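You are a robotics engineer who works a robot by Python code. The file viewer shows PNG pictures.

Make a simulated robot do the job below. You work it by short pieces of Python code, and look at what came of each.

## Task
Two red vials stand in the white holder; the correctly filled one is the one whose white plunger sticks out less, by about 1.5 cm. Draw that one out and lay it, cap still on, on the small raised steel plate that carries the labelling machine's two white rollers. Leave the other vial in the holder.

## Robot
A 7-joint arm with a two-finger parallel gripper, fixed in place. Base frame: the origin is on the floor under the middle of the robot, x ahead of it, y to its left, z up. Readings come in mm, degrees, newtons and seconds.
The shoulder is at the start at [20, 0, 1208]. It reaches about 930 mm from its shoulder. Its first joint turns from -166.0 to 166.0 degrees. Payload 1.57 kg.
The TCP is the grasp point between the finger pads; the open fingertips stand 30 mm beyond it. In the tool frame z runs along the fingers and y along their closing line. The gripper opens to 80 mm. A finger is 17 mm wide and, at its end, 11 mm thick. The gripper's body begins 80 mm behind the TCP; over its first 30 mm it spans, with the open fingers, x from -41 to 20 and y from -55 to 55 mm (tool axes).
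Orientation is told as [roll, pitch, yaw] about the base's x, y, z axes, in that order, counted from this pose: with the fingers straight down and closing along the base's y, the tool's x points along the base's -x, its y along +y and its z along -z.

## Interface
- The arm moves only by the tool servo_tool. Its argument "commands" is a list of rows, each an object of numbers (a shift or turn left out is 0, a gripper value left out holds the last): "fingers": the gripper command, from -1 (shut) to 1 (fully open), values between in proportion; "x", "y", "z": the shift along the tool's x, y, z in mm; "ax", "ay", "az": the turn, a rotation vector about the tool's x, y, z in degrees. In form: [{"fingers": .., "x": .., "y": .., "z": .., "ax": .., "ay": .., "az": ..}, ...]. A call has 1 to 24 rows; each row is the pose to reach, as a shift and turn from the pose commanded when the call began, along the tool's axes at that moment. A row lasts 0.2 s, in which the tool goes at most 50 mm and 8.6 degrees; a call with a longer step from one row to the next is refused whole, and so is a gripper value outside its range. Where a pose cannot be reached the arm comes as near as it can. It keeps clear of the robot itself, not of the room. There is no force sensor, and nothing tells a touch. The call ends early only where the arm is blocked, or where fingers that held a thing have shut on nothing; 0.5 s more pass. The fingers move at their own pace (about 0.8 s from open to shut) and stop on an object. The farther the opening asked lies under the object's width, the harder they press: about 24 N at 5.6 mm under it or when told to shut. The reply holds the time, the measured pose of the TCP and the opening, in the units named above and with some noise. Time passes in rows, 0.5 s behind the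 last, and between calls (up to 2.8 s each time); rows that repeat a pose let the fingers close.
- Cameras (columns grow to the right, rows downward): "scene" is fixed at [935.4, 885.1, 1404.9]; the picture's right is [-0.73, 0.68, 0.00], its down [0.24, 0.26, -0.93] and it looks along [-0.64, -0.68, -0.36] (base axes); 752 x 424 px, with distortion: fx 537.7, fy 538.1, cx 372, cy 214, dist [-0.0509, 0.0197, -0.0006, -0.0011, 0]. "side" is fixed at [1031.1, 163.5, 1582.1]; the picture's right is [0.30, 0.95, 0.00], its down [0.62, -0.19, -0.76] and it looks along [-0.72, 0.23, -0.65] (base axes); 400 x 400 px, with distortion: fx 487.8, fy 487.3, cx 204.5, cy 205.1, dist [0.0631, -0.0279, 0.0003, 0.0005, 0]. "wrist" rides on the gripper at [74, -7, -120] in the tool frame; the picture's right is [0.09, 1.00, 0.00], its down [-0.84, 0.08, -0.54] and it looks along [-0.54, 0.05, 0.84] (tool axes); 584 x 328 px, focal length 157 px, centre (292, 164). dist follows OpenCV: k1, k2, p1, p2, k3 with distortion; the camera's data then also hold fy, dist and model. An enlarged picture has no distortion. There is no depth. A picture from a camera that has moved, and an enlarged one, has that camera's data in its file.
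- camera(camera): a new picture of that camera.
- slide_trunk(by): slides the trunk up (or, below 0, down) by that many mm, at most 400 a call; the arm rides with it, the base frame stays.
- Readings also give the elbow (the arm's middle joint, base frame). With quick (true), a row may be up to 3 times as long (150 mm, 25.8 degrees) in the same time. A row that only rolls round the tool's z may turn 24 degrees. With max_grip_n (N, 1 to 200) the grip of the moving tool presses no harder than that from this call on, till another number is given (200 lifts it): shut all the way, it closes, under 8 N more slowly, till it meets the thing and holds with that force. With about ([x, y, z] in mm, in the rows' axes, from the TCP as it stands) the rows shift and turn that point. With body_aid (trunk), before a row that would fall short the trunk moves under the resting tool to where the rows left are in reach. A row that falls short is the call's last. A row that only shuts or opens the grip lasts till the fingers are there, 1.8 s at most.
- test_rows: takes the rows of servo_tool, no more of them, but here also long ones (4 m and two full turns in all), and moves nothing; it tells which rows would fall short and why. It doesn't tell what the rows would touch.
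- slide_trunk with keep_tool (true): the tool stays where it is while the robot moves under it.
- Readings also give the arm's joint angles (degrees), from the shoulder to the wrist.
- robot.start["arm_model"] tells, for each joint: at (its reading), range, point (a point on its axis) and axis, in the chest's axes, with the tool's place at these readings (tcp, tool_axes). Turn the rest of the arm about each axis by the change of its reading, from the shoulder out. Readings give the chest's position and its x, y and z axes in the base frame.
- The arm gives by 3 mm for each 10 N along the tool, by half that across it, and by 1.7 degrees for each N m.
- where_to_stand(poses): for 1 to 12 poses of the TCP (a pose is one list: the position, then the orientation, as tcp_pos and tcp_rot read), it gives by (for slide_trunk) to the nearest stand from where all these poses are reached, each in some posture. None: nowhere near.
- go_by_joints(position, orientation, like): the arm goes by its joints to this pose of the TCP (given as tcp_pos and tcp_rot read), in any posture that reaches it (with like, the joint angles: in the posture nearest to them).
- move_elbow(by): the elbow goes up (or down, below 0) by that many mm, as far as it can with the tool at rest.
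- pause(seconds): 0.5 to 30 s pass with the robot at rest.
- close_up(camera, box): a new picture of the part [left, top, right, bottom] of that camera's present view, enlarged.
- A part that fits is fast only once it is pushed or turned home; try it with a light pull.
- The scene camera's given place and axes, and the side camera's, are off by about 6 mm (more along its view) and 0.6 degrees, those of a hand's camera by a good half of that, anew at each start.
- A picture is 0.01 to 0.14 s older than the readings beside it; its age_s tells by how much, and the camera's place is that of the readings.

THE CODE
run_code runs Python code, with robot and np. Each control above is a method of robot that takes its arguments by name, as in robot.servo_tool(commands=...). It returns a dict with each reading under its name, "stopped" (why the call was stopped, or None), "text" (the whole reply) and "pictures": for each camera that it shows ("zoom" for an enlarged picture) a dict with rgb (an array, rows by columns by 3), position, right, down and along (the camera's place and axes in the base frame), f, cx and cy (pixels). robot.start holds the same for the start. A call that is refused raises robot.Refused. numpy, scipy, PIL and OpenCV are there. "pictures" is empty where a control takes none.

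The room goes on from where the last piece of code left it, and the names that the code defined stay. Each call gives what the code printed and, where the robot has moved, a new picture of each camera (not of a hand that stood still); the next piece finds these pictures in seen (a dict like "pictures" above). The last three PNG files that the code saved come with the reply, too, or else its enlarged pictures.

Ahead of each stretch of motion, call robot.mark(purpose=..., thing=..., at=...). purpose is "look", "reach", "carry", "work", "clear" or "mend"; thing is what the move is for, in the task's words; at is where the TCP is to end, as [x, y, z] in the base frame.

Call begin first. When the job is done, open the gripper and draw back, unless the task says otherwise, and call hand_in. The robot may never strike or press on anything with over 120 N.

Request:
begin()

```text
The code runs in /workdir/runs/start0.
clock: 0.0
tcp_pos: [194.1, 351.1, 1224.1]
tcp_rot: [0.0, 0.0, 0.1]
finger_gap: 79.9
joint angles: [-56.1, 5.7, 8.2, 109.4, -0.9, 64.9, 64.6]
elbow: [58.5, 59.6, 1562.8]
trunk travel left (down, up): [-388.0, 92.0]
chest position: [-0.3, -0.9, 1207.7]
chest axes: [[1.0, 0.0, 0.0], [0.0, 1.0, 0.0], [0.0, 0.0, 1.0]]
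at 0 s; pictures: scene, wrist, side
```

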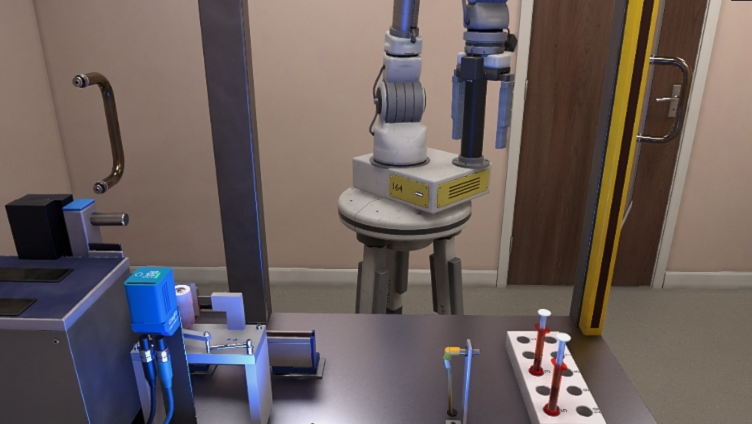

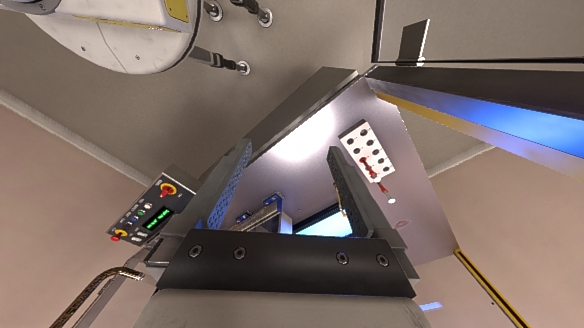

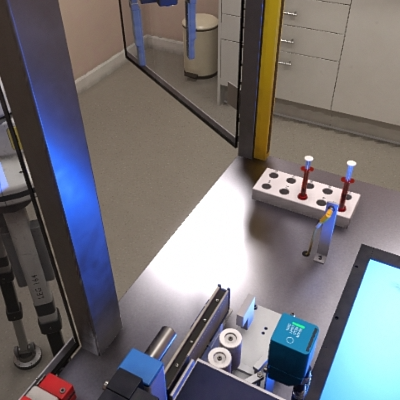

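```python
print(robot.start.keys())
print(robot.start['arm_model'])
for k,p in robot.start['pictures'].items():
    print(k,{a:b for a,b in p.items() if a!='rgb'})
z1=robot.close_up(camera='scene',box=[480,290,630,424])
z2=robot.close_up(camera='side',box=[245,135,375,265])
z3=robot.close_up(camera='side',box=[180,270,330,400])
print(z1['text']);print({a:b for a,b in z1['pictures']['zoom'].items() if a!='rgb'})
```

```text
dict_keys(['stopped', 'text', 'clock', 'tcp_pos', 'tcp_rot', 'finger_gap', 'joint angles', 'elbow', 'trunk travel left (down, up)', 'chest position', 'chest axes', 'pictures', 'arm_model'])
{'at': [-56.09, 5.72, 8.16, 109.44, -0.9, 64.89, 64.59], 'range': [[-164.0, 164.0], [-84.0, 118.0], [-147.0, 147.0], [2.0, 147.0], [-164.0, 164.0], [-115.0, 115.0], [-172.0, 172.0]], 'point': [[20.0, 0.0, -140.0], [20.0, 0.0, 0.0], [26.0, 8.9, 107.5], [54.8, 60.4, 354.8], [103.8, 162.3, 339.6], [193.6, 351.4, 241.5], [193.6, 351.4, 171.5]], 'axis': [[0.0, 0.0, -1.0], [-0.8299, 0.5579, 0.0], [0.0556, 0.0827, 0.995], [-0.9003, 0.435, 0.0142], [0.3885, 0.8179, -0.4243], [-0.9033, 0.4291, 0.0], [0.0, 0.0, -1.0]], 'slides': [False, False, False, False, False, False, False], 'tcp': [193.6, 351.4, 16.5], 'tool_axes': [[-1.0, 0.0, 0.0], [0.0, 1.0, 0.0], [0.0, 0.0, -1.0]]}
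scene {'position': array([ 935.4,  885.1, 1404.9]), 'right': array([-0.7307,  0.6827,  0.    ]), 'down': array([ 0.2444,  0.2616, -0.9337]), 'along': array([-0.6374, -0.6823, -0.358 ]), 'f': 537.7, 'cx': 372.0, 'cy': 214.0, 'fy': 538.1, 'dist': array([-0.0509,  0.0197, -0.0006, -0.0011,  0.    ]), 'model': 'radial', 'age_s': 0.03}
wrist {'position': array([ 119.9,  345.5, 1344.1]), 'right': array([-9.220e-02,  9.957e-01, -5.000e-04]), 'down': array([0.8378, 0.0778, 0.5405]), 'along': array([ 0.5382,  0.0493, -0.8414]), 'f': 156.8, 'cx': 292.0, 'cy': 164.0, 'age_s': 0.031}
side {'position': array([1031.1,  163.5, 1582.1]), 'right': array([0.2981, 0.9545, 0.    ]), 'down': array([ 0.622 , -0.1943, -0.7585]), 'along': array([-0.724 ,  0.2261, -0.6516]), 'f': 487.8, 'cx': 204.5, 'cy': 205.1, 'fy': 487.3, 'dist': array([ 0.0631, -0.0279,  0.0003,  0.0005,  0.    ]), 'model': 'radial', 'age_s': 0.016}
3.05 times; it has an f, cx and cy of its own
{'position': array([ 935.4,  885.1, 1404.9]), 'right': array([-0.7307,  0.6827,  0.    ]), 'down': array([ 0.2444,  0.2616, -0.9337]), 'along': array([-0.6374, -0.6823, -0.358 ]), 'f': 1641.9, 'cx': -191.4, 'cy': -232.9, 'age_s': 0.03}
at 0 s; pictures: 002_zoom.png, 003_zoom.png, 004_zoom.png
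```

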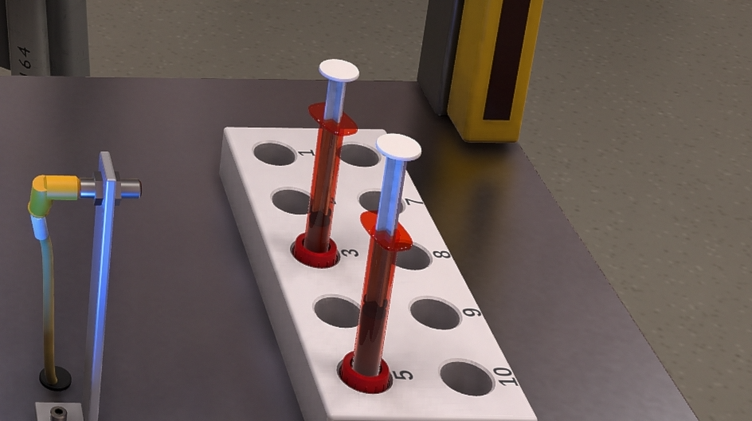

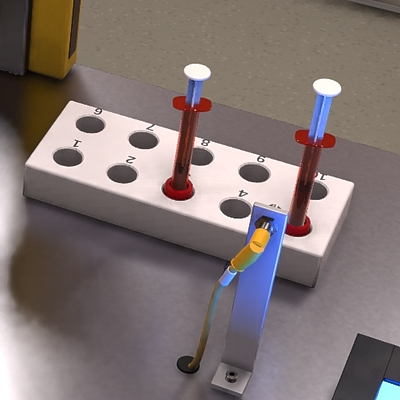

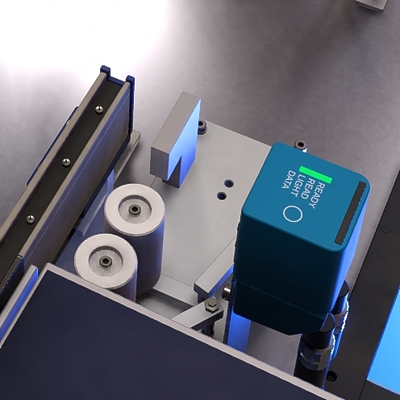

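```python
z4=robot.close_up(camera='scene',box=[110,255,340,424])
z5=robot.close_up(camera='scene',box=[160,280,285,370])
z6=robot.close_up(camera='wrist',box=[200,100,420,250])
for z in (z2,z3,z4,z5,z6): print({a:b for a,b in z['pictures']['zoom'].items() if a in('f','cx','cy')})
```

```text
{'f': 1501.5, 'cx': -122.8, 'cy': 215.5}
{'f': 1306.9, 'cx': 65.5, 'cy': -145.5}
{'f': 1310.8, 'cx': 739.4, 'cy': -100.1}
{'f': 2469.6, 'cx': 1067.7, 'cy': -303.6}
{'f': 342.9, 'cx': 252.6, 'cy': 139.9}
at 0 s; pictures: 005_zoom.png, 006_zoom.png, 007_zoom.png
```

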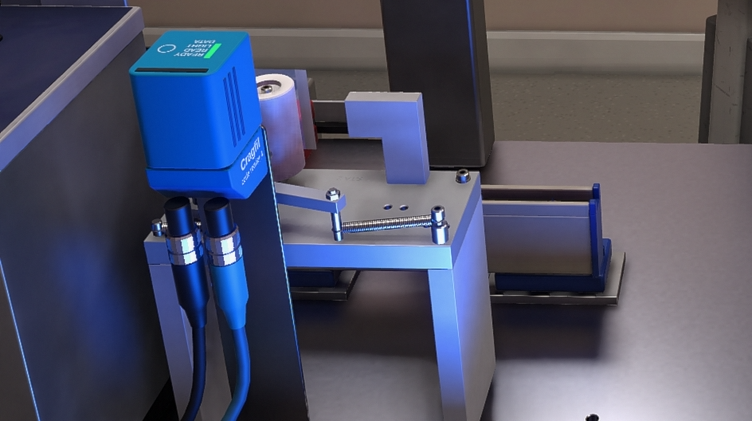

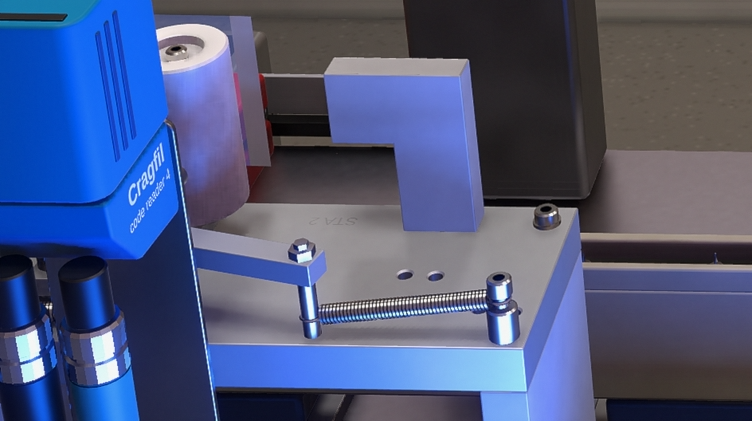

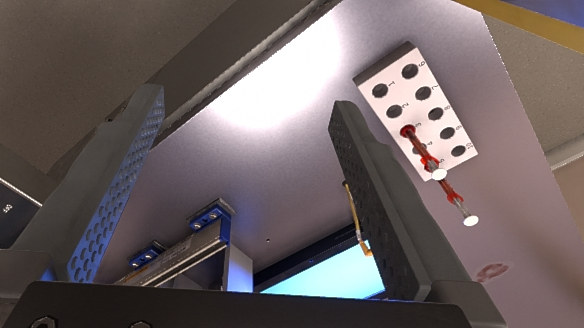

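```python
np.set_printoptions(precision=1,suppress=True)
def P(z): return z['pictures']['zoom']
def ray(p,uv):
    d=p['along']+p['right']*(uv[0]-p['cx'])/p['f']+p['down']*(uv[1]-p['cy'])/p['f']
    return np.array(p['position'],float),d/np.linalg.norm(d)
def tri(*obs):
    A=np.zeros((3,3));b=np.zeros(3);R=[ray(p,uv) for p,uv in obs]
    for o,d in R:
        M=np.eye(3)-np.outer(d,d);A+=M;b+=M@o
    x=np.linalg.solve(A,b)
    return x,[round(float(np.linalg.norm(np.cross(x-o,d))),1) for o,d in R]
def onz(p,uv,z):
    o,d=ray(p,uv);return o+d*(z-o[2])/d[2]
def proj(p,x):
    v=np.array(x)-p['position'];return np.array([p['cx']+p['f']*(v@p['right'])/(v@p['along']),p['cy']+p['f']*(v@p['down'])/(v@p['along'])])
for n,a,b in [('3top',(339,69),(197.5,72)),('3fl',(333,119),(192,104)),('3cap',(316,246),(178,186)),('5top',(398.5,146),(327,87.5)),('5fl',(386,230),(316,138)),('5cap',(365,370),(298,224)),
 ('h1',(274,154),(68,157)),('h6',(359,155),(90,124)),('h2',(292,201),(122,173)),('h4',(338,312),(235,208)),('h9',(436,314),(254,172)),('corner',(224,127),(25,163)),('cornerbot',(220,174),(23,196)),('post top',(104,152),(254,202))]:
    print(n,*tri((P(z1),a),(P(z2),b)))
for n,a,b in [('ph1',(405,274),(222,196)),('ph2',(436,276),(228,184)),('bolt',(546,209),(202,125)),('post',(499,278),(301,145)),('nut',(301,245),(211,304)),('roller',(177,50),(134,209)),('Ltop a',(469,59),(183,91)),('Ltop b',(464,76),(200,98)),('Ltop c',(325,75),(168,155)),('Ltop d',(333,57),(150,148))]:
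    print(n,*tri((P(z5),a),(P(z3),b)))
```

```text
3top [ 345.2  590.9 1028.9] [1.1, 1.1]
3fl [ 344.9  591.  1003.5] [1.1, 1.1]
3cap [345.  590.8 935.6] [0.5, 0.5]
5top [ 402.1  647.4 1043.7] [1.2, 1.2]
5fl [ 402.7  647.7 1005.3] [1.1, 1.1]
5cap [404.4 648.1 936.8] [0.1, 0.1]
h1 [288.9 534.6 931.1] [0.8, 0.8]
h6 [258.9 564.2 931.3] [0.9, 0.9]
h2 [317.7 562.4 932. ] [1.0, 1.0]
h4 [373.8 619.2 932.1] [0.7, 0.7]
h9 [344.4 648.9 932.7] [1.0, 1.0]
corner [286.1 503.6 930.8] [1.0, 1.0]
cornerbot [286.3 503.9 901.8] [0.3, 0.3]
post top [ 473.2  562.1 1031.4] [0.9, 0.9]
ph1 [ 683.4  354.2 1023.5] [1.8, 1.8]
ph2 [ 677.4  360.1 1023.1] [1.8, 1.8]
bolt [ 642.6  359.5 1028.4] [1.8, 1.8]
post [ 678.8  397.7 1041.9] [1.6, 1.6]
nut [ 716.4  330.4 1021.3] [19.2, 19.2]
roller [ 712.3  295.  1078.5] [1.5, 1.5]
Ltop a [ 651.9  342.6 1072.4] [1.2, 1.2]
Ltop b [ 657.7  349.3 1071.9] [1.5, 1.5]
Ltop c [ 684.3  322.3 1071.3] [1.6, 1.6]
Ltop d [ 678.3  315.5 1071.7] [1.6, 1.6]
at 0 s; pictures: none, as the robot has not moved
```

```python
import cv2
from PIL import Image, ImageDraw
s=np.sqrt(.5)
U=np.array([s,s,0]);V=np.array([-s,s,0]);Z=np.array([0,0,1.])
def uvz(x): return np.array([x@U,x@V,x[2]])
def xyz(u,v,z): return u*U+v*V+z*Z
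def rect(p,z,u0,u1,v0,v1,k=4):
    W=int((v1-v0)*k);H=int((u1-u0)*k)
    vv,uu=np.meshgrid(v1-np.arange(W)/k,u1-np.arange(H)/k)
    X=uu[...,None]*U+vv[...,None]*V+z*Z-p['position']
    d=X@p['along']
    mx=p['cx']+p['f']*(X@p['right'])/d;my=p['cy']+p['f']*(X@p['down'])/d
    im=Image.fromarray(cv2.remap(np.ascontiguousarray(p['rgb']),mx.astype('f'),my.astype('f'),cv2.INTER_CUBIC))
    D=ImageDraw.Draw(im)
    for u in range(int(np.ceil(u0/20)*20),int(u1),20):
        D.line([(0,(u1-u)*k),(W,(u1-u)*k)],fill=(0,160,0));D.text((2,(u1-u)*k),str(u),fill=(255,255,0))
    for v in range(int(np.ceil(v0/20)*20),int(v1),20):
        D.line([((v1-v)*k,0),((v1-v)*k,H)],fill=(0,160,0));D.text(((v1-v)*k,2),str(v),fill=(255,255,0))
    return im
z7=robot.close_up(camera='side',box=[215,285,305,375])
a=rect(P(z4),1023,680,820,-380,-170);a.save('ra.png')
b=rect(P(z3),1023,680,820,-380,-170);b.save('rb.png')
Image.fromarray(P(z7)['rgb']).resize((800,800),Image.LANCZOS).save('z7.png')
for n,a in [('far right',(579,208)),('near right',(523,349)),('near left',(211,344)),('far left',(250,203)),('post base',(504,338)),('pin base',(313,333)),('Lbase1',(404,231)),('Lbase2',(477,232))]:
    print(n,uvz(onz(P(z5),a,1023)))
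for x in [[712.3,295,1078.5],[651.9,342.6,1072.4],[684.3,322.3,1071.3],[678.8,397.7,1041.9],[642.6,359.5,1028.4],[473.2,562.1,1031.4],[345,591,1003]]: print(uvz(np.array(x)))
```

```text
far right [ 697.  -192.8 1023. ]
near right [ 762.4 -192.8 1023. ]
near left [ 763.  -273.3 1023. ]
far left [ 697.6 -285.9 1023. ]
post base [ 757.9 -198.8 1023. ]
pin base [ 757.5 -248.6 1023. ]
Lbase1 [ 710.1 -238.6 1023. ]
Lbase2 [ 709.9 -218.3 1023. ]
[ 712.3 -295.1 1078.5]
[ 703.2 -218.7 1072.4]
[ 711.8 -256.  1071.3]
[ 761.2 -198.8 1041.9]
[ 708.6 -200.2 1028.4]
[ 732.1   62.9 1031.4]
[ 661.9  173.9 1003. ]
at 0 s; pictures: ra.png, rb.png, z7.png
```

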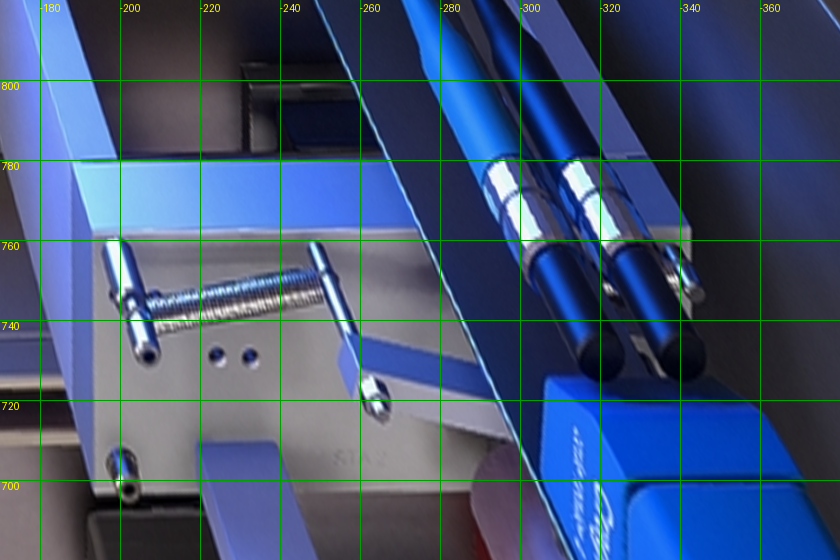

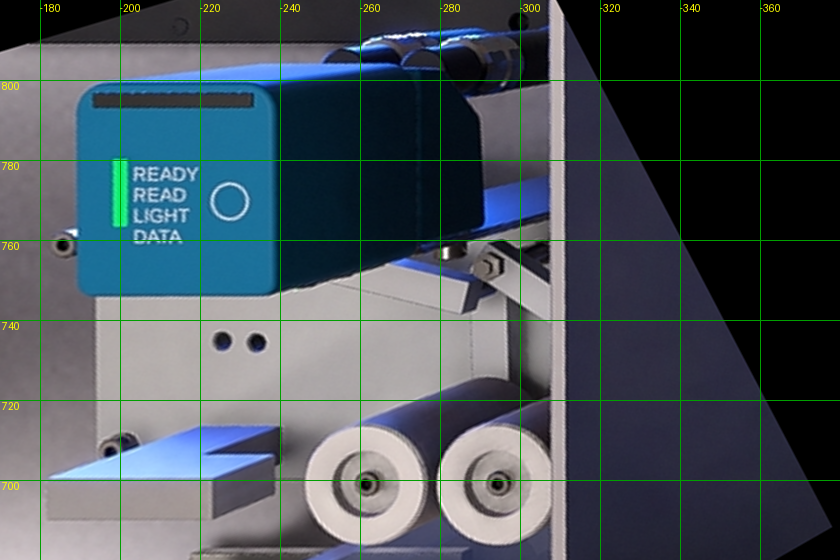

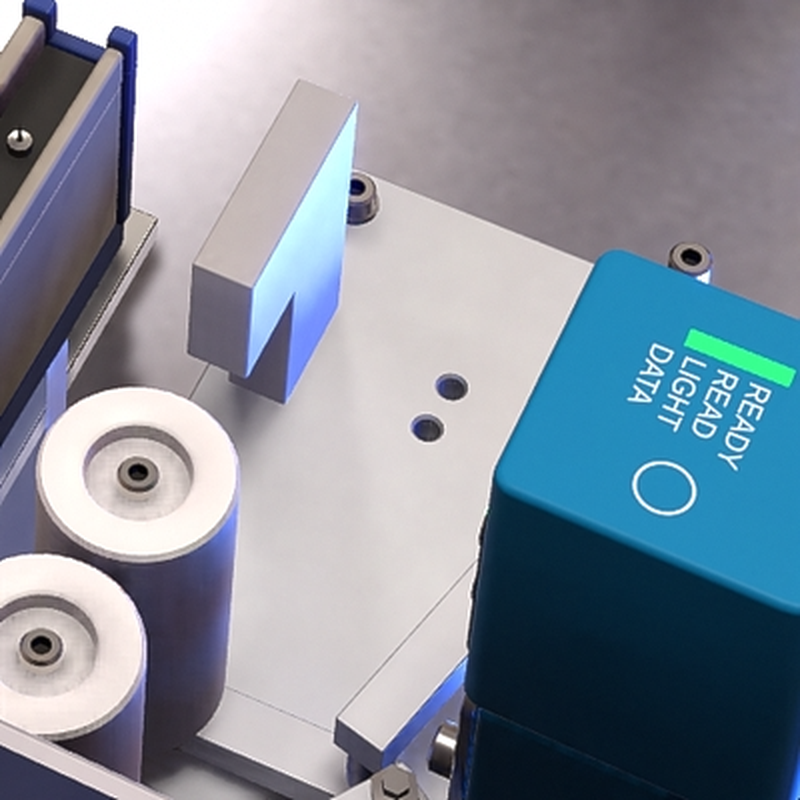

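```python
z8=robot.close_up(camera='scene',box=[505,305,580,380])
z9=robot.close_up(camera='side',box=[275,145,340,210])
z10=robot.close_up(camera='scene',box=[420,0,560,175])
Image.fromarray(P(z8)['rgb']).resize((1504,848),Image.LANCZOS).save('z8.png')
Image.fromarray(P(z9)['rgb']).resize((800,800),Image.LANCZOS).save('z9.png')
Image.fromarray(P(z10)['rgb']).resize((1504,848),Image.LANCZOS).save('z10.png')
print(P(z8)['rgb'].shape)
```

```text
(421, 752, 3)
at 0 s; pictures: z8.png, z9.png, z10.png
```

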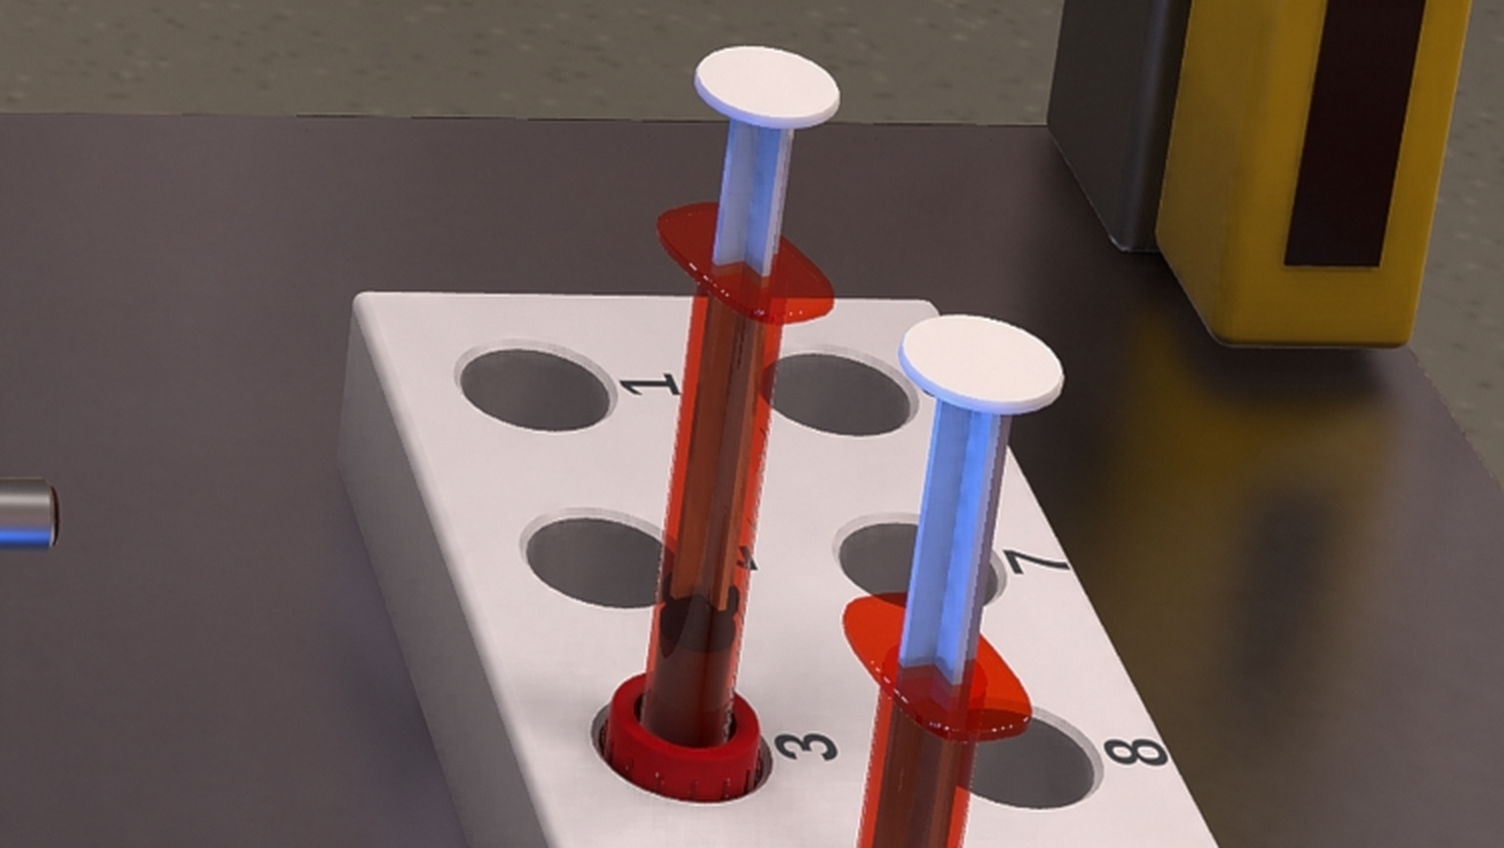

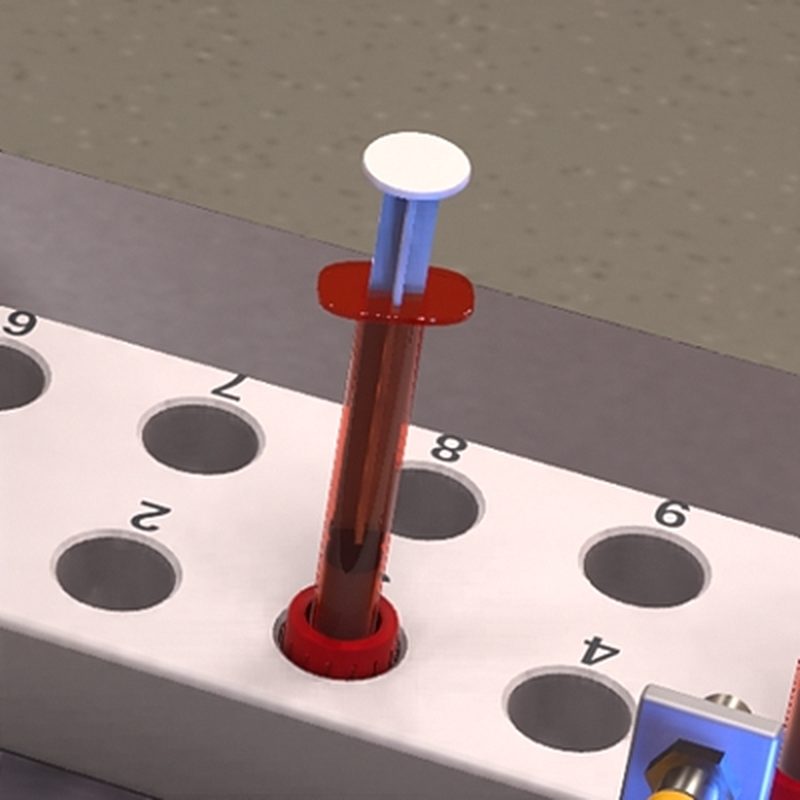

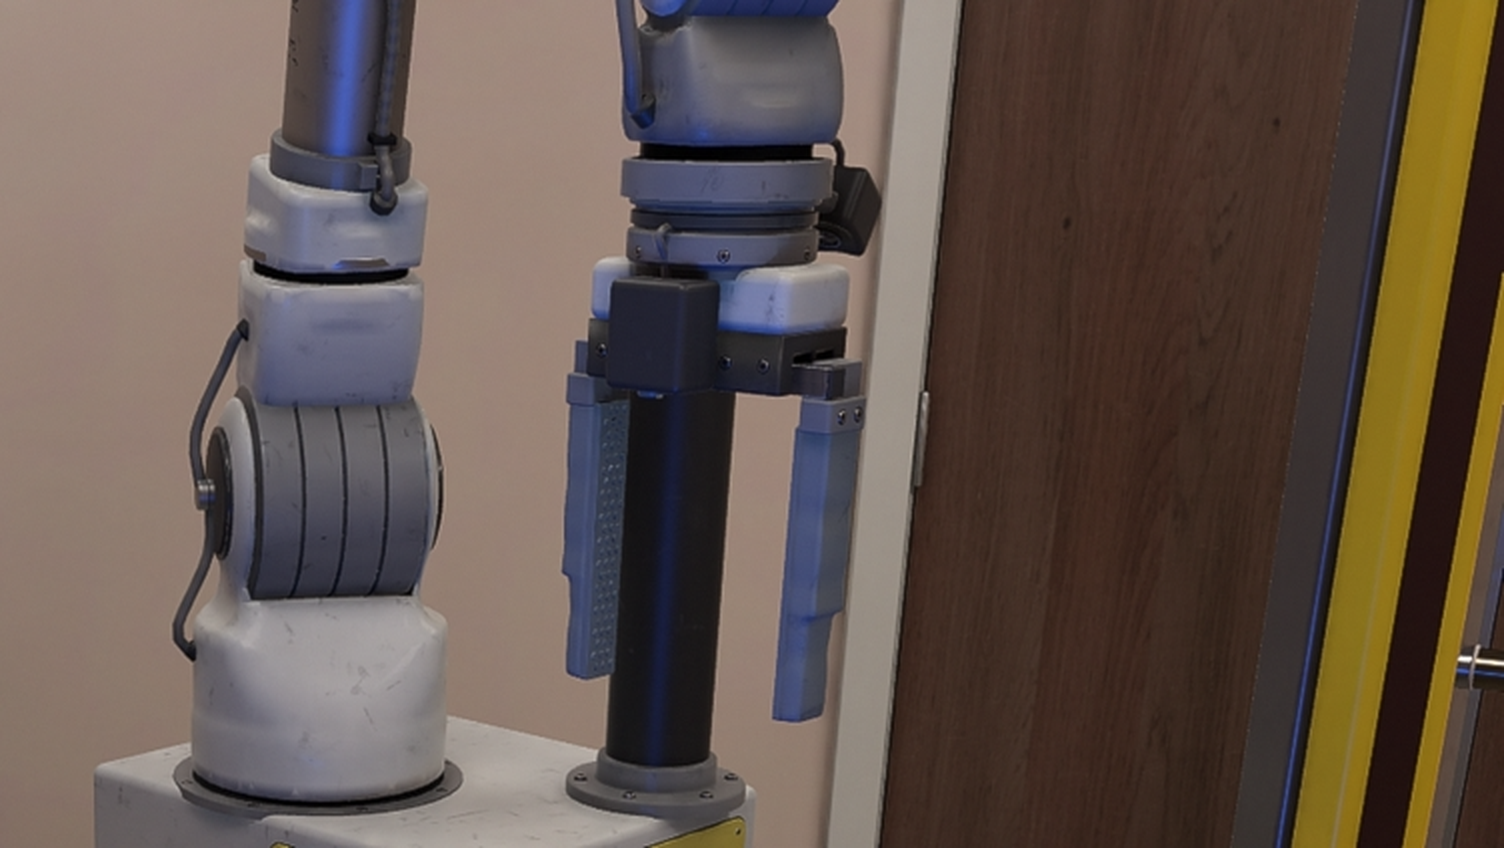

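```python
a=rect(P(z8),1003.5,642,682,154,194,k=12);b=rect(P(z9),1003.5,642,682,154,194,k=12)
im=Image.new('RGB',(960,480));im.paste(a,(0,0));im.paste(b,(480,0));im.save('fl.png')
z11=robot.close_up(camera='side',box=[120,0,210,90])
from scipy.spatial.transform import Rotation as Ro
R0=np.diag([-1.,1,-1])
def rpy2R(r): return Ro.from_euler('xyz',r,degrees=True).as_matrix()@R0
def R2rpy(R): return Ro.from_matrix(R@R0).as_euler('xyz',degrees=True)
def box_edges(x0,x1,y0,y1,z0,z1):
    c=[np.array([x,y,z],float) for x in(x0,x1) for y in(y0,y1) for z in(z0,z1)]
    return [(c[i],c[j]) for i in range(8) for j in range(i+1,8) if bin(i^j).count('1')==1]
def overlay(p,pos,R,gap,k=2,extra=[]):
    h,w=p['rgb'].shape[:2]
    im=Image.fromarray(p['rgb']).resize((w*k,h*k),Image.LANCZOS);D=ImageDraw.Draw(im)
    E=[(pos+R@a,pos+R@b) for sg in(1,-1) for a,b in box_edges(-8.5,8.5,sg*gap/2,sg*(gap/2+11),0,30)]+extra
    for a,b in E:
        D.line([tuple(proj(p,a)*k),tuple(proj(p,b)*k)],fill=(0,255,0))
    return im
st=robot.start
overlay(P(z11),np.array(st['tcp_pos']),rpy2R(st['tcp_rot']),80).save('o1.png')
z12=robot.close_up(camera='scene',box=[440,75,530,160])
overlay(P(z12),np.array(st['tcp_pos']),rpy2R(st['tcp_rot']),80).save('o2.png')
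sc=st['pictures']['scene'];sd=st['pictures']['side']
for n,p,a in [('leftpost',P(z1),(420,82)),('leftpost',P(z1),(438,114)),('yellow',P(z1),(464,141)),('tableedge',P(z1),(200,79)),('rpost',P(z4),(485,167)),('rpost',P(z4),(493,142)),('rpost side',sd,(120,345)),('rpost side',sd,(97,355))]:
    print(n,uvz(onz(p,a,902)))
for n,a,b in [('reader1',(130,70),(345,253)),('reader2',(218,72),(369,181)),('reader3',(247,32),(276,143)),('reader4',(165,31),(243,210)),('box',(140,8),(48,264))]:
    x,e=tri((P(z4),a),(P(z3),b));print(n,uvz(x),e)
for n,a,b in [('sensor elbow',(40,185),(260,243)),('sensor',(100,187),(266,224))]:
    x,e=tri((P(z1),a),(P(z2),b));print(n,uvz(x),e)
```

```text
leftpost [465.9 285.4 902. ]
leftpost [498.8 285.  902. ]
yellow [524.7 290.5 902. ]
tableedge [467.  160.6 902. ]
rpost [ 504.2 -240.3  902. ]
rpost [ 471.3 -241.6  902. ]
rpost side [ 517.  -280.2  902. ]
rpost side [ 495.4 -312.   902. ]
reader1 [ 807.3 -311.4 1138.3] [3.1, 3.1]
reader2 [ 805.4 -274.4 1137.1] [2.9, 2.9]
reader3 [ 766.3 -275.9 1137.4] [1.4, 1.4]
reader4 [ 766.5 -313.1 1137.6] [1.1, 1.1]
box [ 702.6 -358.4 1117.1] [1.8, 1.8]
sensor elbow [ 744.5   37.1 1024.8] [1.6, 1.6]
sensor [ 741.5   60.4 1021.1] [0.5, 0.5]
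at 0 s; pictures: fl.png, o1.png, o2.png
```

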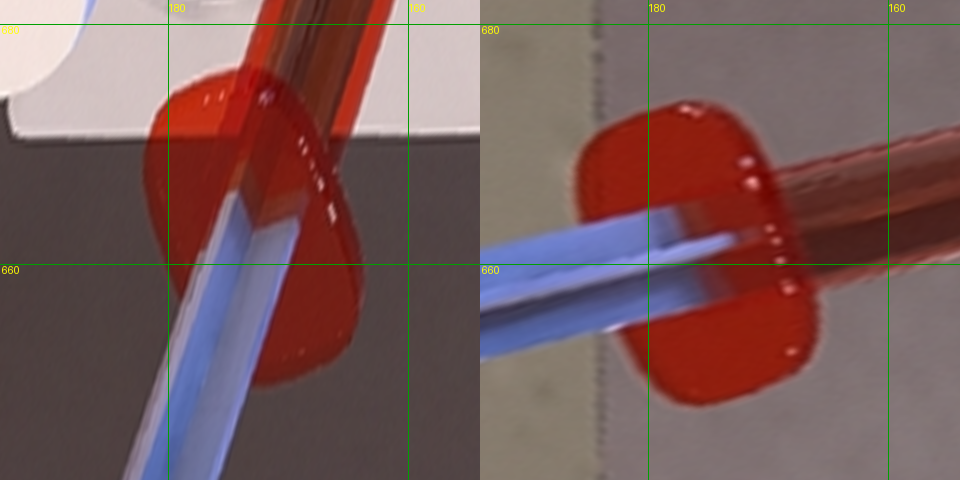

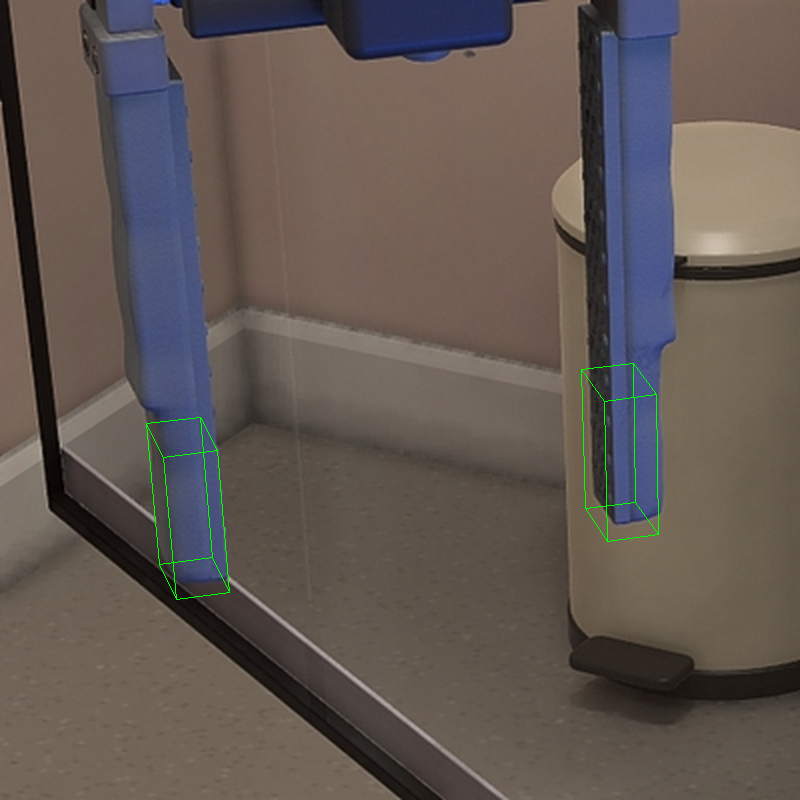

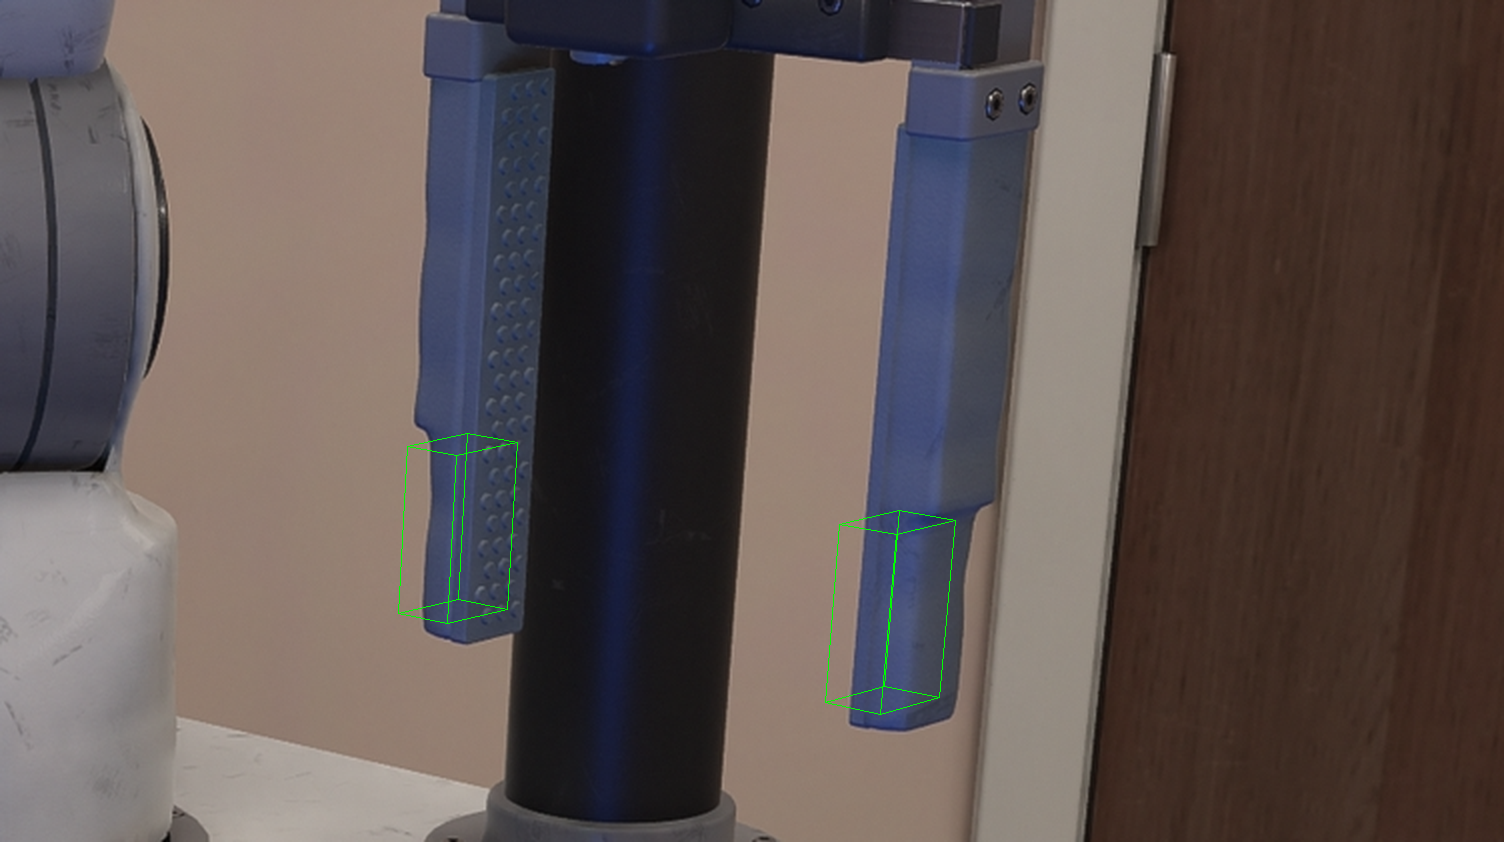

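```python
cmdP=np.array([193.8,351.2,1224.1]);cmdR=rpy2R([0,0,0.05])
def Rgrasp(al):
    a=np.radians(al);zt=V*np.cos(a)-Z*np.sin(a);xt=V*np.sin(a)+Z*np.cos(a)
    return np.column_stack([xt,np.cross(zt,xt),zt])
def rot(ax,deg): return Ro.from_rotvec(np.array(ax,float)*np.radians(deg)).as_matrix()
def Rlay(al,psi,beta,dip=0):
    return rot(Z,psi)@rot(U,dip)@rot(V,-beta)@rot(U,-90)@Rgrasp(al)
def row(p,R,g=None):
    d=cmdR.T@(p-cmdP);r=Ro.from_matrix(cmdR.T@R).as_rotvec(degrees=True)
    o=dict(x=float(d[0]),y=float(d[1]),z=float(d[2]),ax=float(r[0]),ay=float(r[1]),az=float(r[2]))
    if g is not None:o['fingers']=float(g/40-1)
    return o
al=45
Rg=Rgrasp(al);G=xyz(662,174,975);pg=G-27*Rg[:,2]
for psi,beta,ug in [(0,0,732),(3,3,731),(3,6,731),(4,8,730)]:
    Rl=Rlay(al,psi,beta);pl=xyz(ug,-210,1032)-27*Rl[:,2]
    w=pl-225*Rl[:,2]
    print(psi,beta,uvz(w),np.linalg.norm(w-[20,0,1208]),R2rpy(Rl))
    t=robot.test_rows(commands=[row(pg-60*Rg[:,2],Rg),row(pg,Rg),row(pg+120*Z,Rg),row(pl+70*Z,Rl),row(pl,Rl)])
    print(t['text'])
```

```text
0 0 [ 732.   -31.8 1210.2] 718.0785714987848 [ -0. -45. -45.]
would fall short: row 4, 5 (row 4: the arm is stretched; short by 118.0 mm and 30.0 degrees; no clear posture reaches the last pose from here; it does with the tool turned by [26.0, 4.0, 15.0] degrees about the base axes; with body_aid the robot looks for a place from which the rows are in reach)
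3 3 [ 712.4  -32.5 1209.9] 698.4641578361994 [  4.2 -44.9 -45. ]
every row is in reach
3 6 [ 703.1  -33.  1209.2] 689.1914636796402 [  8.5 -44.7 -48. ]
every row is in reach
4 8 [ 692.8  -34.  1208.5] 678.9787402722659 [ 11.2 -44.4 -48.9]
every row is in reach
at 0 s; pictures: scene, wrist, side
```

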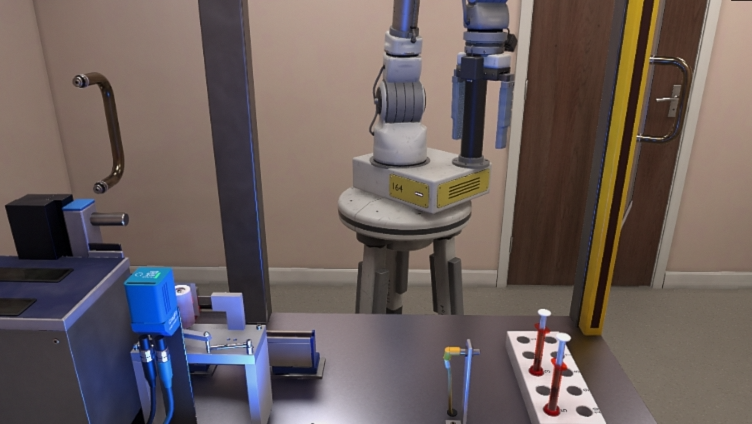

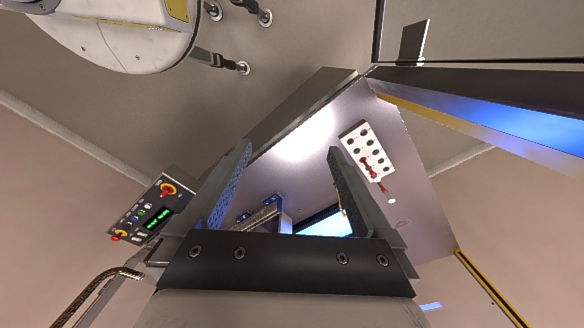

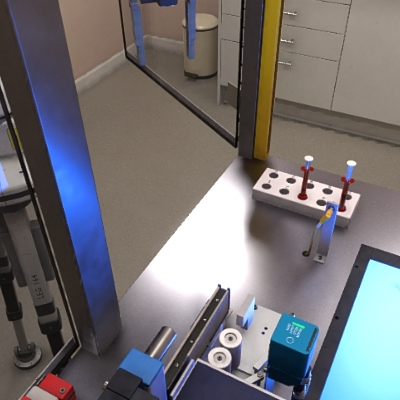

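```python
from scipy.spatial.transform import Slerp
def ease(t): return t*t*(3-2*t)
def rint(Ra,Rb,t): return Ra@Ro.from_rotvec(Ro.from_matrix(Ra.T@Rb).as_rotvec()*t).as_matrix()
def run(poses,**kw):
    global cmdP,cmdR,last
    rows=[row(*q) for q in poses]
    last=robot.servo_tool(commands=rows,**kw)
    cmdP,cmdR=np.array(poses[-1][0]),np.array(poses[-1][1])
    print(last['text']);print('cmd',cmdP,R2rpy(cmdR))
    return last
def line(p,R,n,g0=None,g1=None):
    return [(cmdP+(p-cmdP)*ease(i/n),rint(cmdR,R,ease(i/n)),None if g1 is None else g0+(g1-g0)*i/n) for i in range(1,n+1)]
G=xyz(662,174,975);pg=G-28*Rg[:,2]
pre=pg-45*Rg[:,2]
ps=line(pre,Rg,13,80,36)
print(robot.test_rows(commands=[row(*q) for q in ps])['text'])
robot.mark(purpose='reach',thing='the correctly filled red vial',at=[float(a) for a in pg])
run(ps)
```

```text
every row is in reach
clock: 3.0
tcp_pos: [382.4, 554.2, 1027.2]
tcp_rot: [0.0, 45.1, -45.1]
finger_gap: 36.2
joint angles: [-37.8, 65.1, 11.5, 56.5, 38.4, 66.4, 69.6]
elbow: [285.6, 212.9, 1329.3]
joints allow a turn about the tool's z of: [110.0, -270.0]
trunk travel left (down, up): [-388.0, 92.0]
chest position: [-0.3, -1.0, 1207.7]
chest axes: [[1.0, 0.0, 0.0], [0.0, 1.0, 0.0001], [0.0, -0.0001, 1.0]]
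cmd [ 381.6  554.6 1026.6] [  0.  45. -45.]
at 3 s; pictures: scene, wrist, side
```

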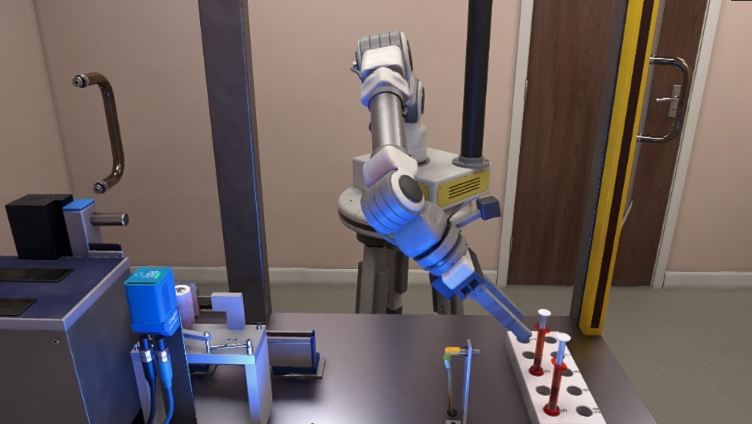

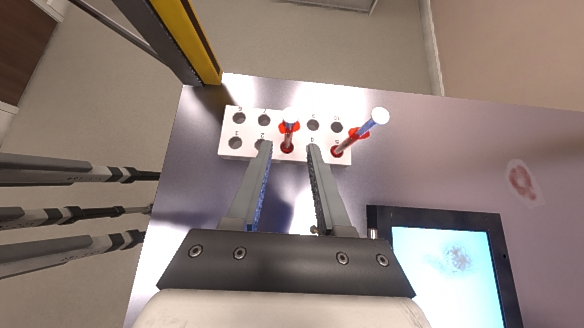

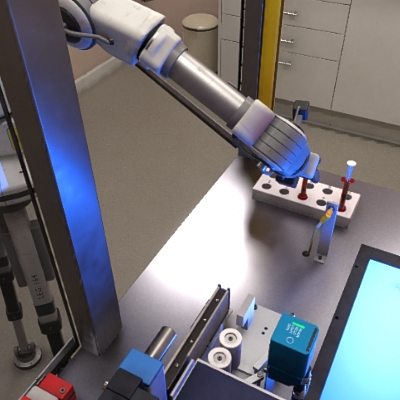

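```python
w1=robot.close_up(camera='wrist',box=[215,95,395,196])
s1=robot.close_up(camera='scene',box=[470,295,600,385])
mp=np.array(last['tcp_pos']);mR=rpy2R(last['tcp_rot'])
ax=[(xyz(662,174,936),xyz(662,174,1029))]
def circ(c,n,r,N=24):
    n=n/np.linalg.norm(n);a=np.cross(n,[.3,.5,.8]);a/=np.linalg.norm(a);b=np.cross(n,a)
    q=[c+r*(a*np.cos(t)+b*np.sin(t)) for t in np.linspace(0,2*np.pi,N+1)]
    return list(zip(q[:-1],q[1:]))
ax+=circ(xyz(662,174,1029),Z,8)+circ(xyz(662,174,936),Z,8.5)
overlay(P(w1),mp,mR,36.2,extra=ax).save('o1.png');overlay(P(s1),mp,mR,36.2,extra=ax).save('o2.png')
print({a:b for a,b in P(w1).items() if a!='rgb'}, w1.keys())
```

```text
{'position': array([ 400. ,  526.5, 1163.7]), 'right': array([0.7, 0.7, 0.1]), 'down': array([ 0.7, -0.6, -0.2]), 'along': array([-0.1,  0.2, -1. ]), 'f': 508.8, 'cx': 249.8, 'cy': 224.0, 'age_s': 0.043} dict_keys(['stopped', 'text', '3.24 times; it has an f, cx and cy of its own', 'pictures'])
at 3 s; pictures: o1.png, o2.png
```

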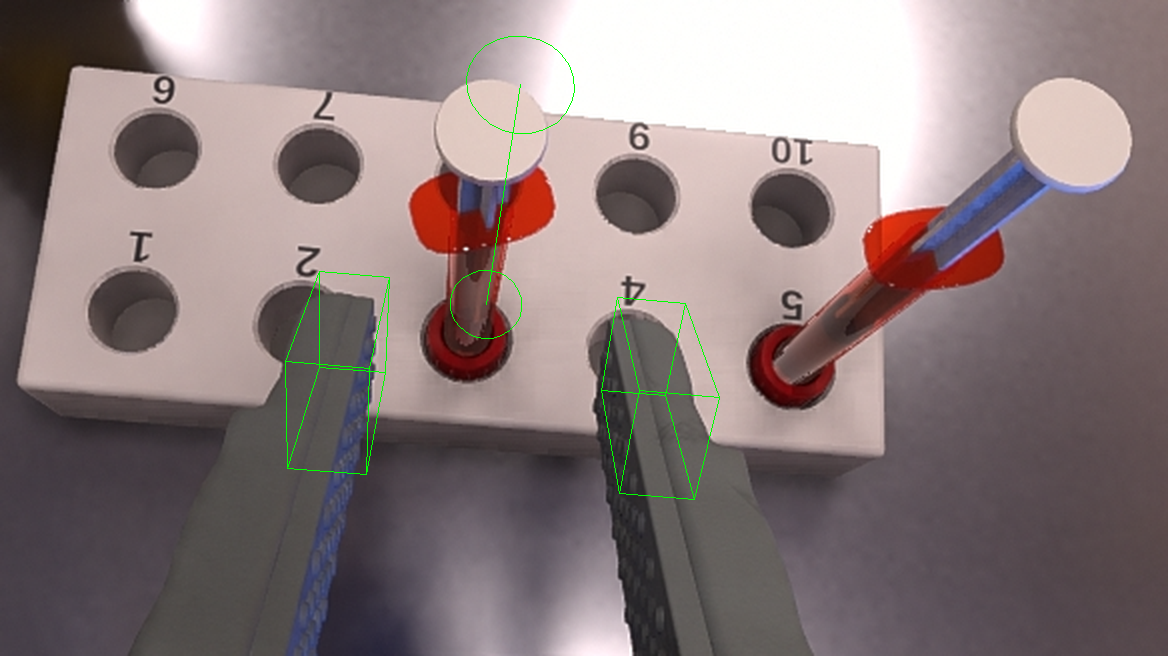

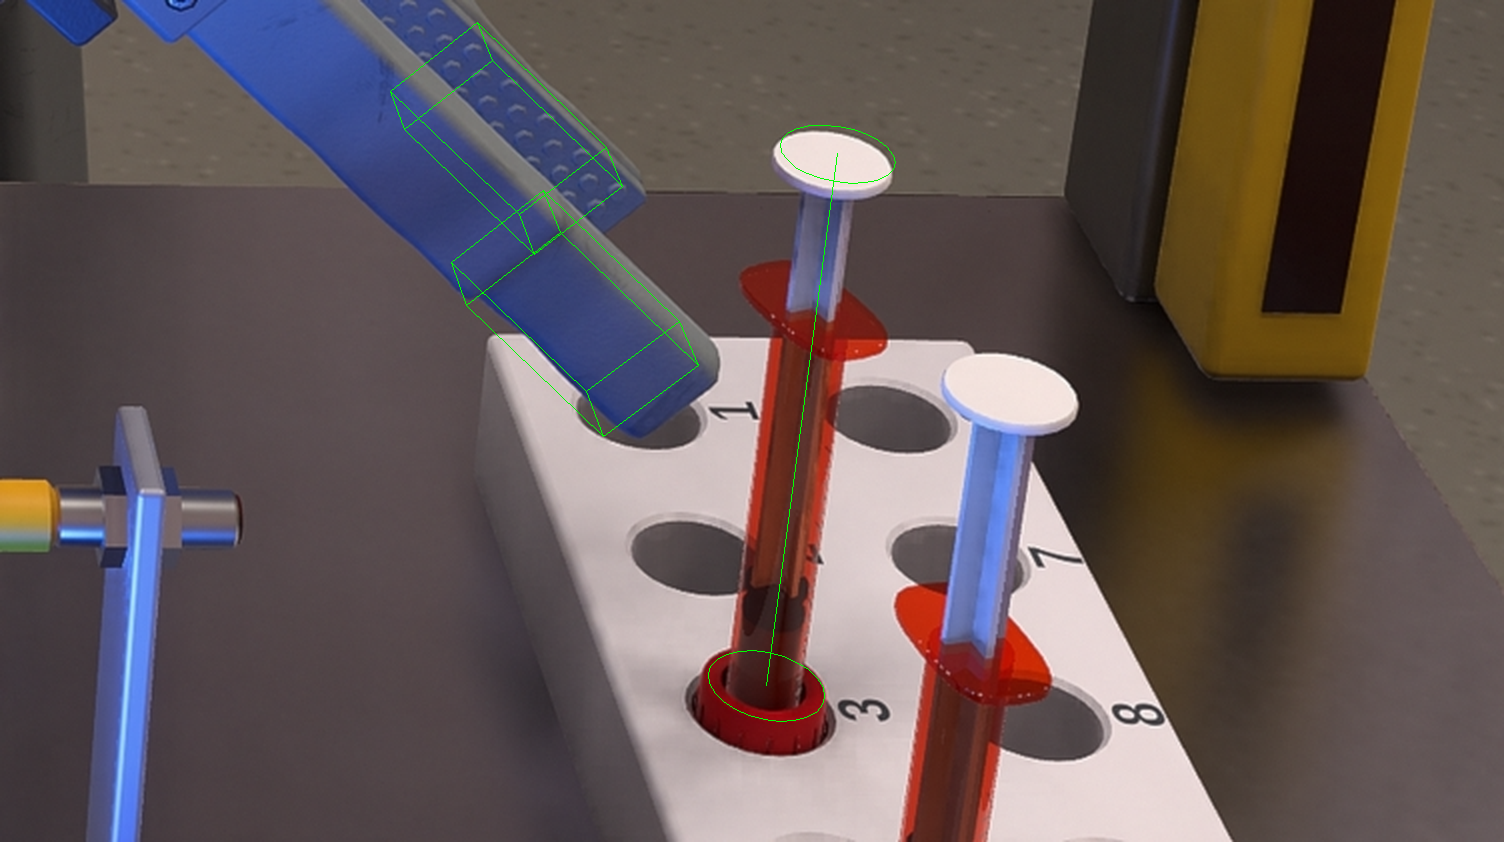

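```python
from scipy.optimize import least_squares
OBS=[] # (cam, pic, name or toolspec, uv, sigma_px)
def add(cam,z,d,k=1,sg=1.0,pose=None):
    for n,uv in d.items(): OBS.append((cam,P(z),n,np.array(uv,float)/k,sg,pose))
pose0=(np.array([193.9,351.2,1224.1]),rpy2R([0,0,0.05]),80)
pose1=((mp+cmdP)/2,rint(mR,cmdR,.5),36.1)
add('scene',z1,{'3top':(339,69),'3fl':(333,119),'3cap':(316,246),'5top':(398.5,146),'5fl':(386,230),'5cap':(365,370),'h1':(274,154),'h6':(359,155),'h2':(292,201),'h4':(338,312),'h9':(436,314),'h10':(467,378)})
add('side',z2,{'3top':(197.5,72),'3fl':(192,104),'3cap':(178,186),'5top':(327,87.5),'5fl':(316,138),'h1':(68,157),'h6':(90,124),'h2':(122,173),'h4':(235,208),'h9':(254,172),'h7':(143,139.5)})
add('wrist',w1,{'h1':(133,309),'h6':(156,148),'h7':(319,163),'h9':(637,194),'h10':(792,208),'3top':(491,130),'5top':(1071,132),'3cap':(466,335),'5cap':(795,364),'3fl':(482,207),'5fl':(934,248)},k=2,sg=1.2)
add('wrist',z6,{'h1':(379.5,90.5),'h6':(409,71),'h2':(394,111.5),'h7':(423,93),'h9':(447,133),'h10':(458,150),'3top':(439,174),'5top':(471,220.5)})
add('scene',z5,{'ph1':(405,274),'ph2':(436,276),'bolt':(546,209),'post':(499,278),'roller':(177,50),'La':(469,59),'Lb':(464,76),'Lc':(325,75),'Ld':(333,57)},sg=1.5)
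add('side',z7,{'ph1':(428,427),'ph2':(452,386),'bolt':(358,186),'post':(690,257),'roller':(137,472),'La':(301,79),'Lb':(358,100),'Lc':(251,287),'Ld':(192,264)},k=2,sg=1.2)
add('wrist',w1,{(1,-1):(374,298),(1,1):(611,318)},k=2,sg=1.2,pose=pose1)
add('scene',s1,{(1,-1):(645,198)},k=2,sg=1.5,pose=pose1)
add('scene',z12,{(-1,-1):(468,644),(1,-1):(520,630),(-1,1):(850,724)},k=2,sg=2,pose=pose0)
add('side',z11,{(-1,1):(614,523),(1,1):(595,495),(-1,-1):(228,576)},k=2,sg=2,pose=pose0)
cams=['scene','side','wrist']
def corr(p,c):
    B=np.column_stack([p['right'],p['down'],p['along']]);B2=B@Ro.from_rotvec(np.radians(c[3:])).as_matrix()
    q=dict(p);q['position']=p['position']+B@c[:3];q['right'],q['down'],q['along']=B2.T;return q
def BA():
    global CC,PT
    names=sorted({o[2] for o in OBS if isinstance(o[2],str)})
    x0=np.r_[np.zeros(18),7.8,np.concatenate([tri(*[(o[1],o[3]) for o in OBS if o[2]==n])[0] for n in names])]
    def res(x):
        r=[]
        for cam,p,n,uv,sg,pose in OBS:
            i=cams.index(cam);q=corr(p,x[6*i:6*i+6])
            if isinstance(n,str): j=19+3*names.index(n);X=x[j:j+3]
            else: X=pose[0]+pose[1]@np.array([n[0]*x[18],n[1]*(pose[2]/2+.4),30])
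            r+=list((proj(q,X)-uv)/sg)
        r+=list(x[:18]/np.array([4,4,7,.4,.4,.4]*2+[2,2,3,.25,.25,.25]))+[(x[18]-7.8)/.7]
        return np.array(r)
    S=least_squares(res,x0,loss='soft_l1');x=S.x
    sd=np.sqrt(np.diag(np.linalg.inv(S.jac.T@S.jac)))
    CC={c:x[6*i:6*i+6] for i,c in enumerate(cams)};PT={n:x[19+3*j:22+3*j] for j,n in enumerate(names)}
    print({c:np.round(v,2).tolist() for c,v in CC.items()},x[18],np.sqrt(np.mean(S.fun**2)))
    for j,n in enumerate(names):print(n,uvz(PT[n]),sd[19+3*j:22+3*j])
    for i,o in enumerate(OBS):
        if np.abs(S.fun[2*i:2*i+2]).max()>1.5:print('res',o[0],o[2],S.fun[2*i:2*i+2])
BA()
def C(cam,z): return corr(P(z),CC[cam])
overlay(C('wrist',w1),*pose1,extra=[(PT['3cap'],PT['3top'])]).save('o1.png');overlay(C('scene',s1),*pose1,extra=[(PT['3cap'],PT['3top'])]).save('o2.png')
```

```text
{'scene': [-5.75, -0.27, -5.4, 0.2, 0.06, 0.23], 'side': [-1.15, -0.88, 4.64, -0.18, -0.12, 0.38], 'wrist': [1.17, -2.66, -0.02, -0.01, 0.09, -0.06]} 7.479693254516473 0.35769067848246344
3cap [659.1 170.  933.5] [0.7 0.6 0.9]
3fl [ 659.3  170.3 1001.6] [0.6 0.5 0.7]
3top [ 659.4  170.3 1027.1] [0.6 0.5 0.7]
5cap [739.3 169.8 932.5] [0.7 0.6 0.9]
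5fl [ 739.5  170.1 1002. ] [0.6 0.5 0.7]
5top [ 739.4  170.3 1041.1] [0.6 0.5 0.7]
La [ 702.3 -224.6 1075.6] [1.2 1.2 1.3]
Lb [ 711.  -223.8 1075.1] [1.2 1.2 1.4]
Lc [ 710.9 -261.5 1075.2] [1.3 1.4 1.4]
Ld [ 702.  -262.  1075.7] [1.3 1.3 1.4]
bolt [ 706.4 -205.9 1031.1] [1.2 1.2 1.3]
h1 [579.9 170.  929.7] [0.8 0.6 0.9]
h10 [739.3 212.1 929.4] [0.7 0.6 0.9]
h2 [619.6 169.3 930.1] [0.9 0.6 0.9]
h4 [699.1 170.  929.2] [1.  0.6 1. ]
h6 [579.6 212.3 929.6] [0.9 0.6 0.9]
h7 [619.4 212.4 929.3] [1.  0.8 1.3]
h9 [699.5 212.2 929.4] [0.7 0.6 0.9]
ph1 [ 731.9 -238.6 1026.4] [1.2 1.3 1.4]
ph2 [ 732.3 -230.1 1026.2] [1.2 1.3 1.4]
post [ 758.9 -204.9 1044. ] [1.2 1.2 1.4]
roller [ 711.5 -300.7 1082.6] [1.3 1.5 1.5]
at 3 s; pictures: o1.png, o2.png
```

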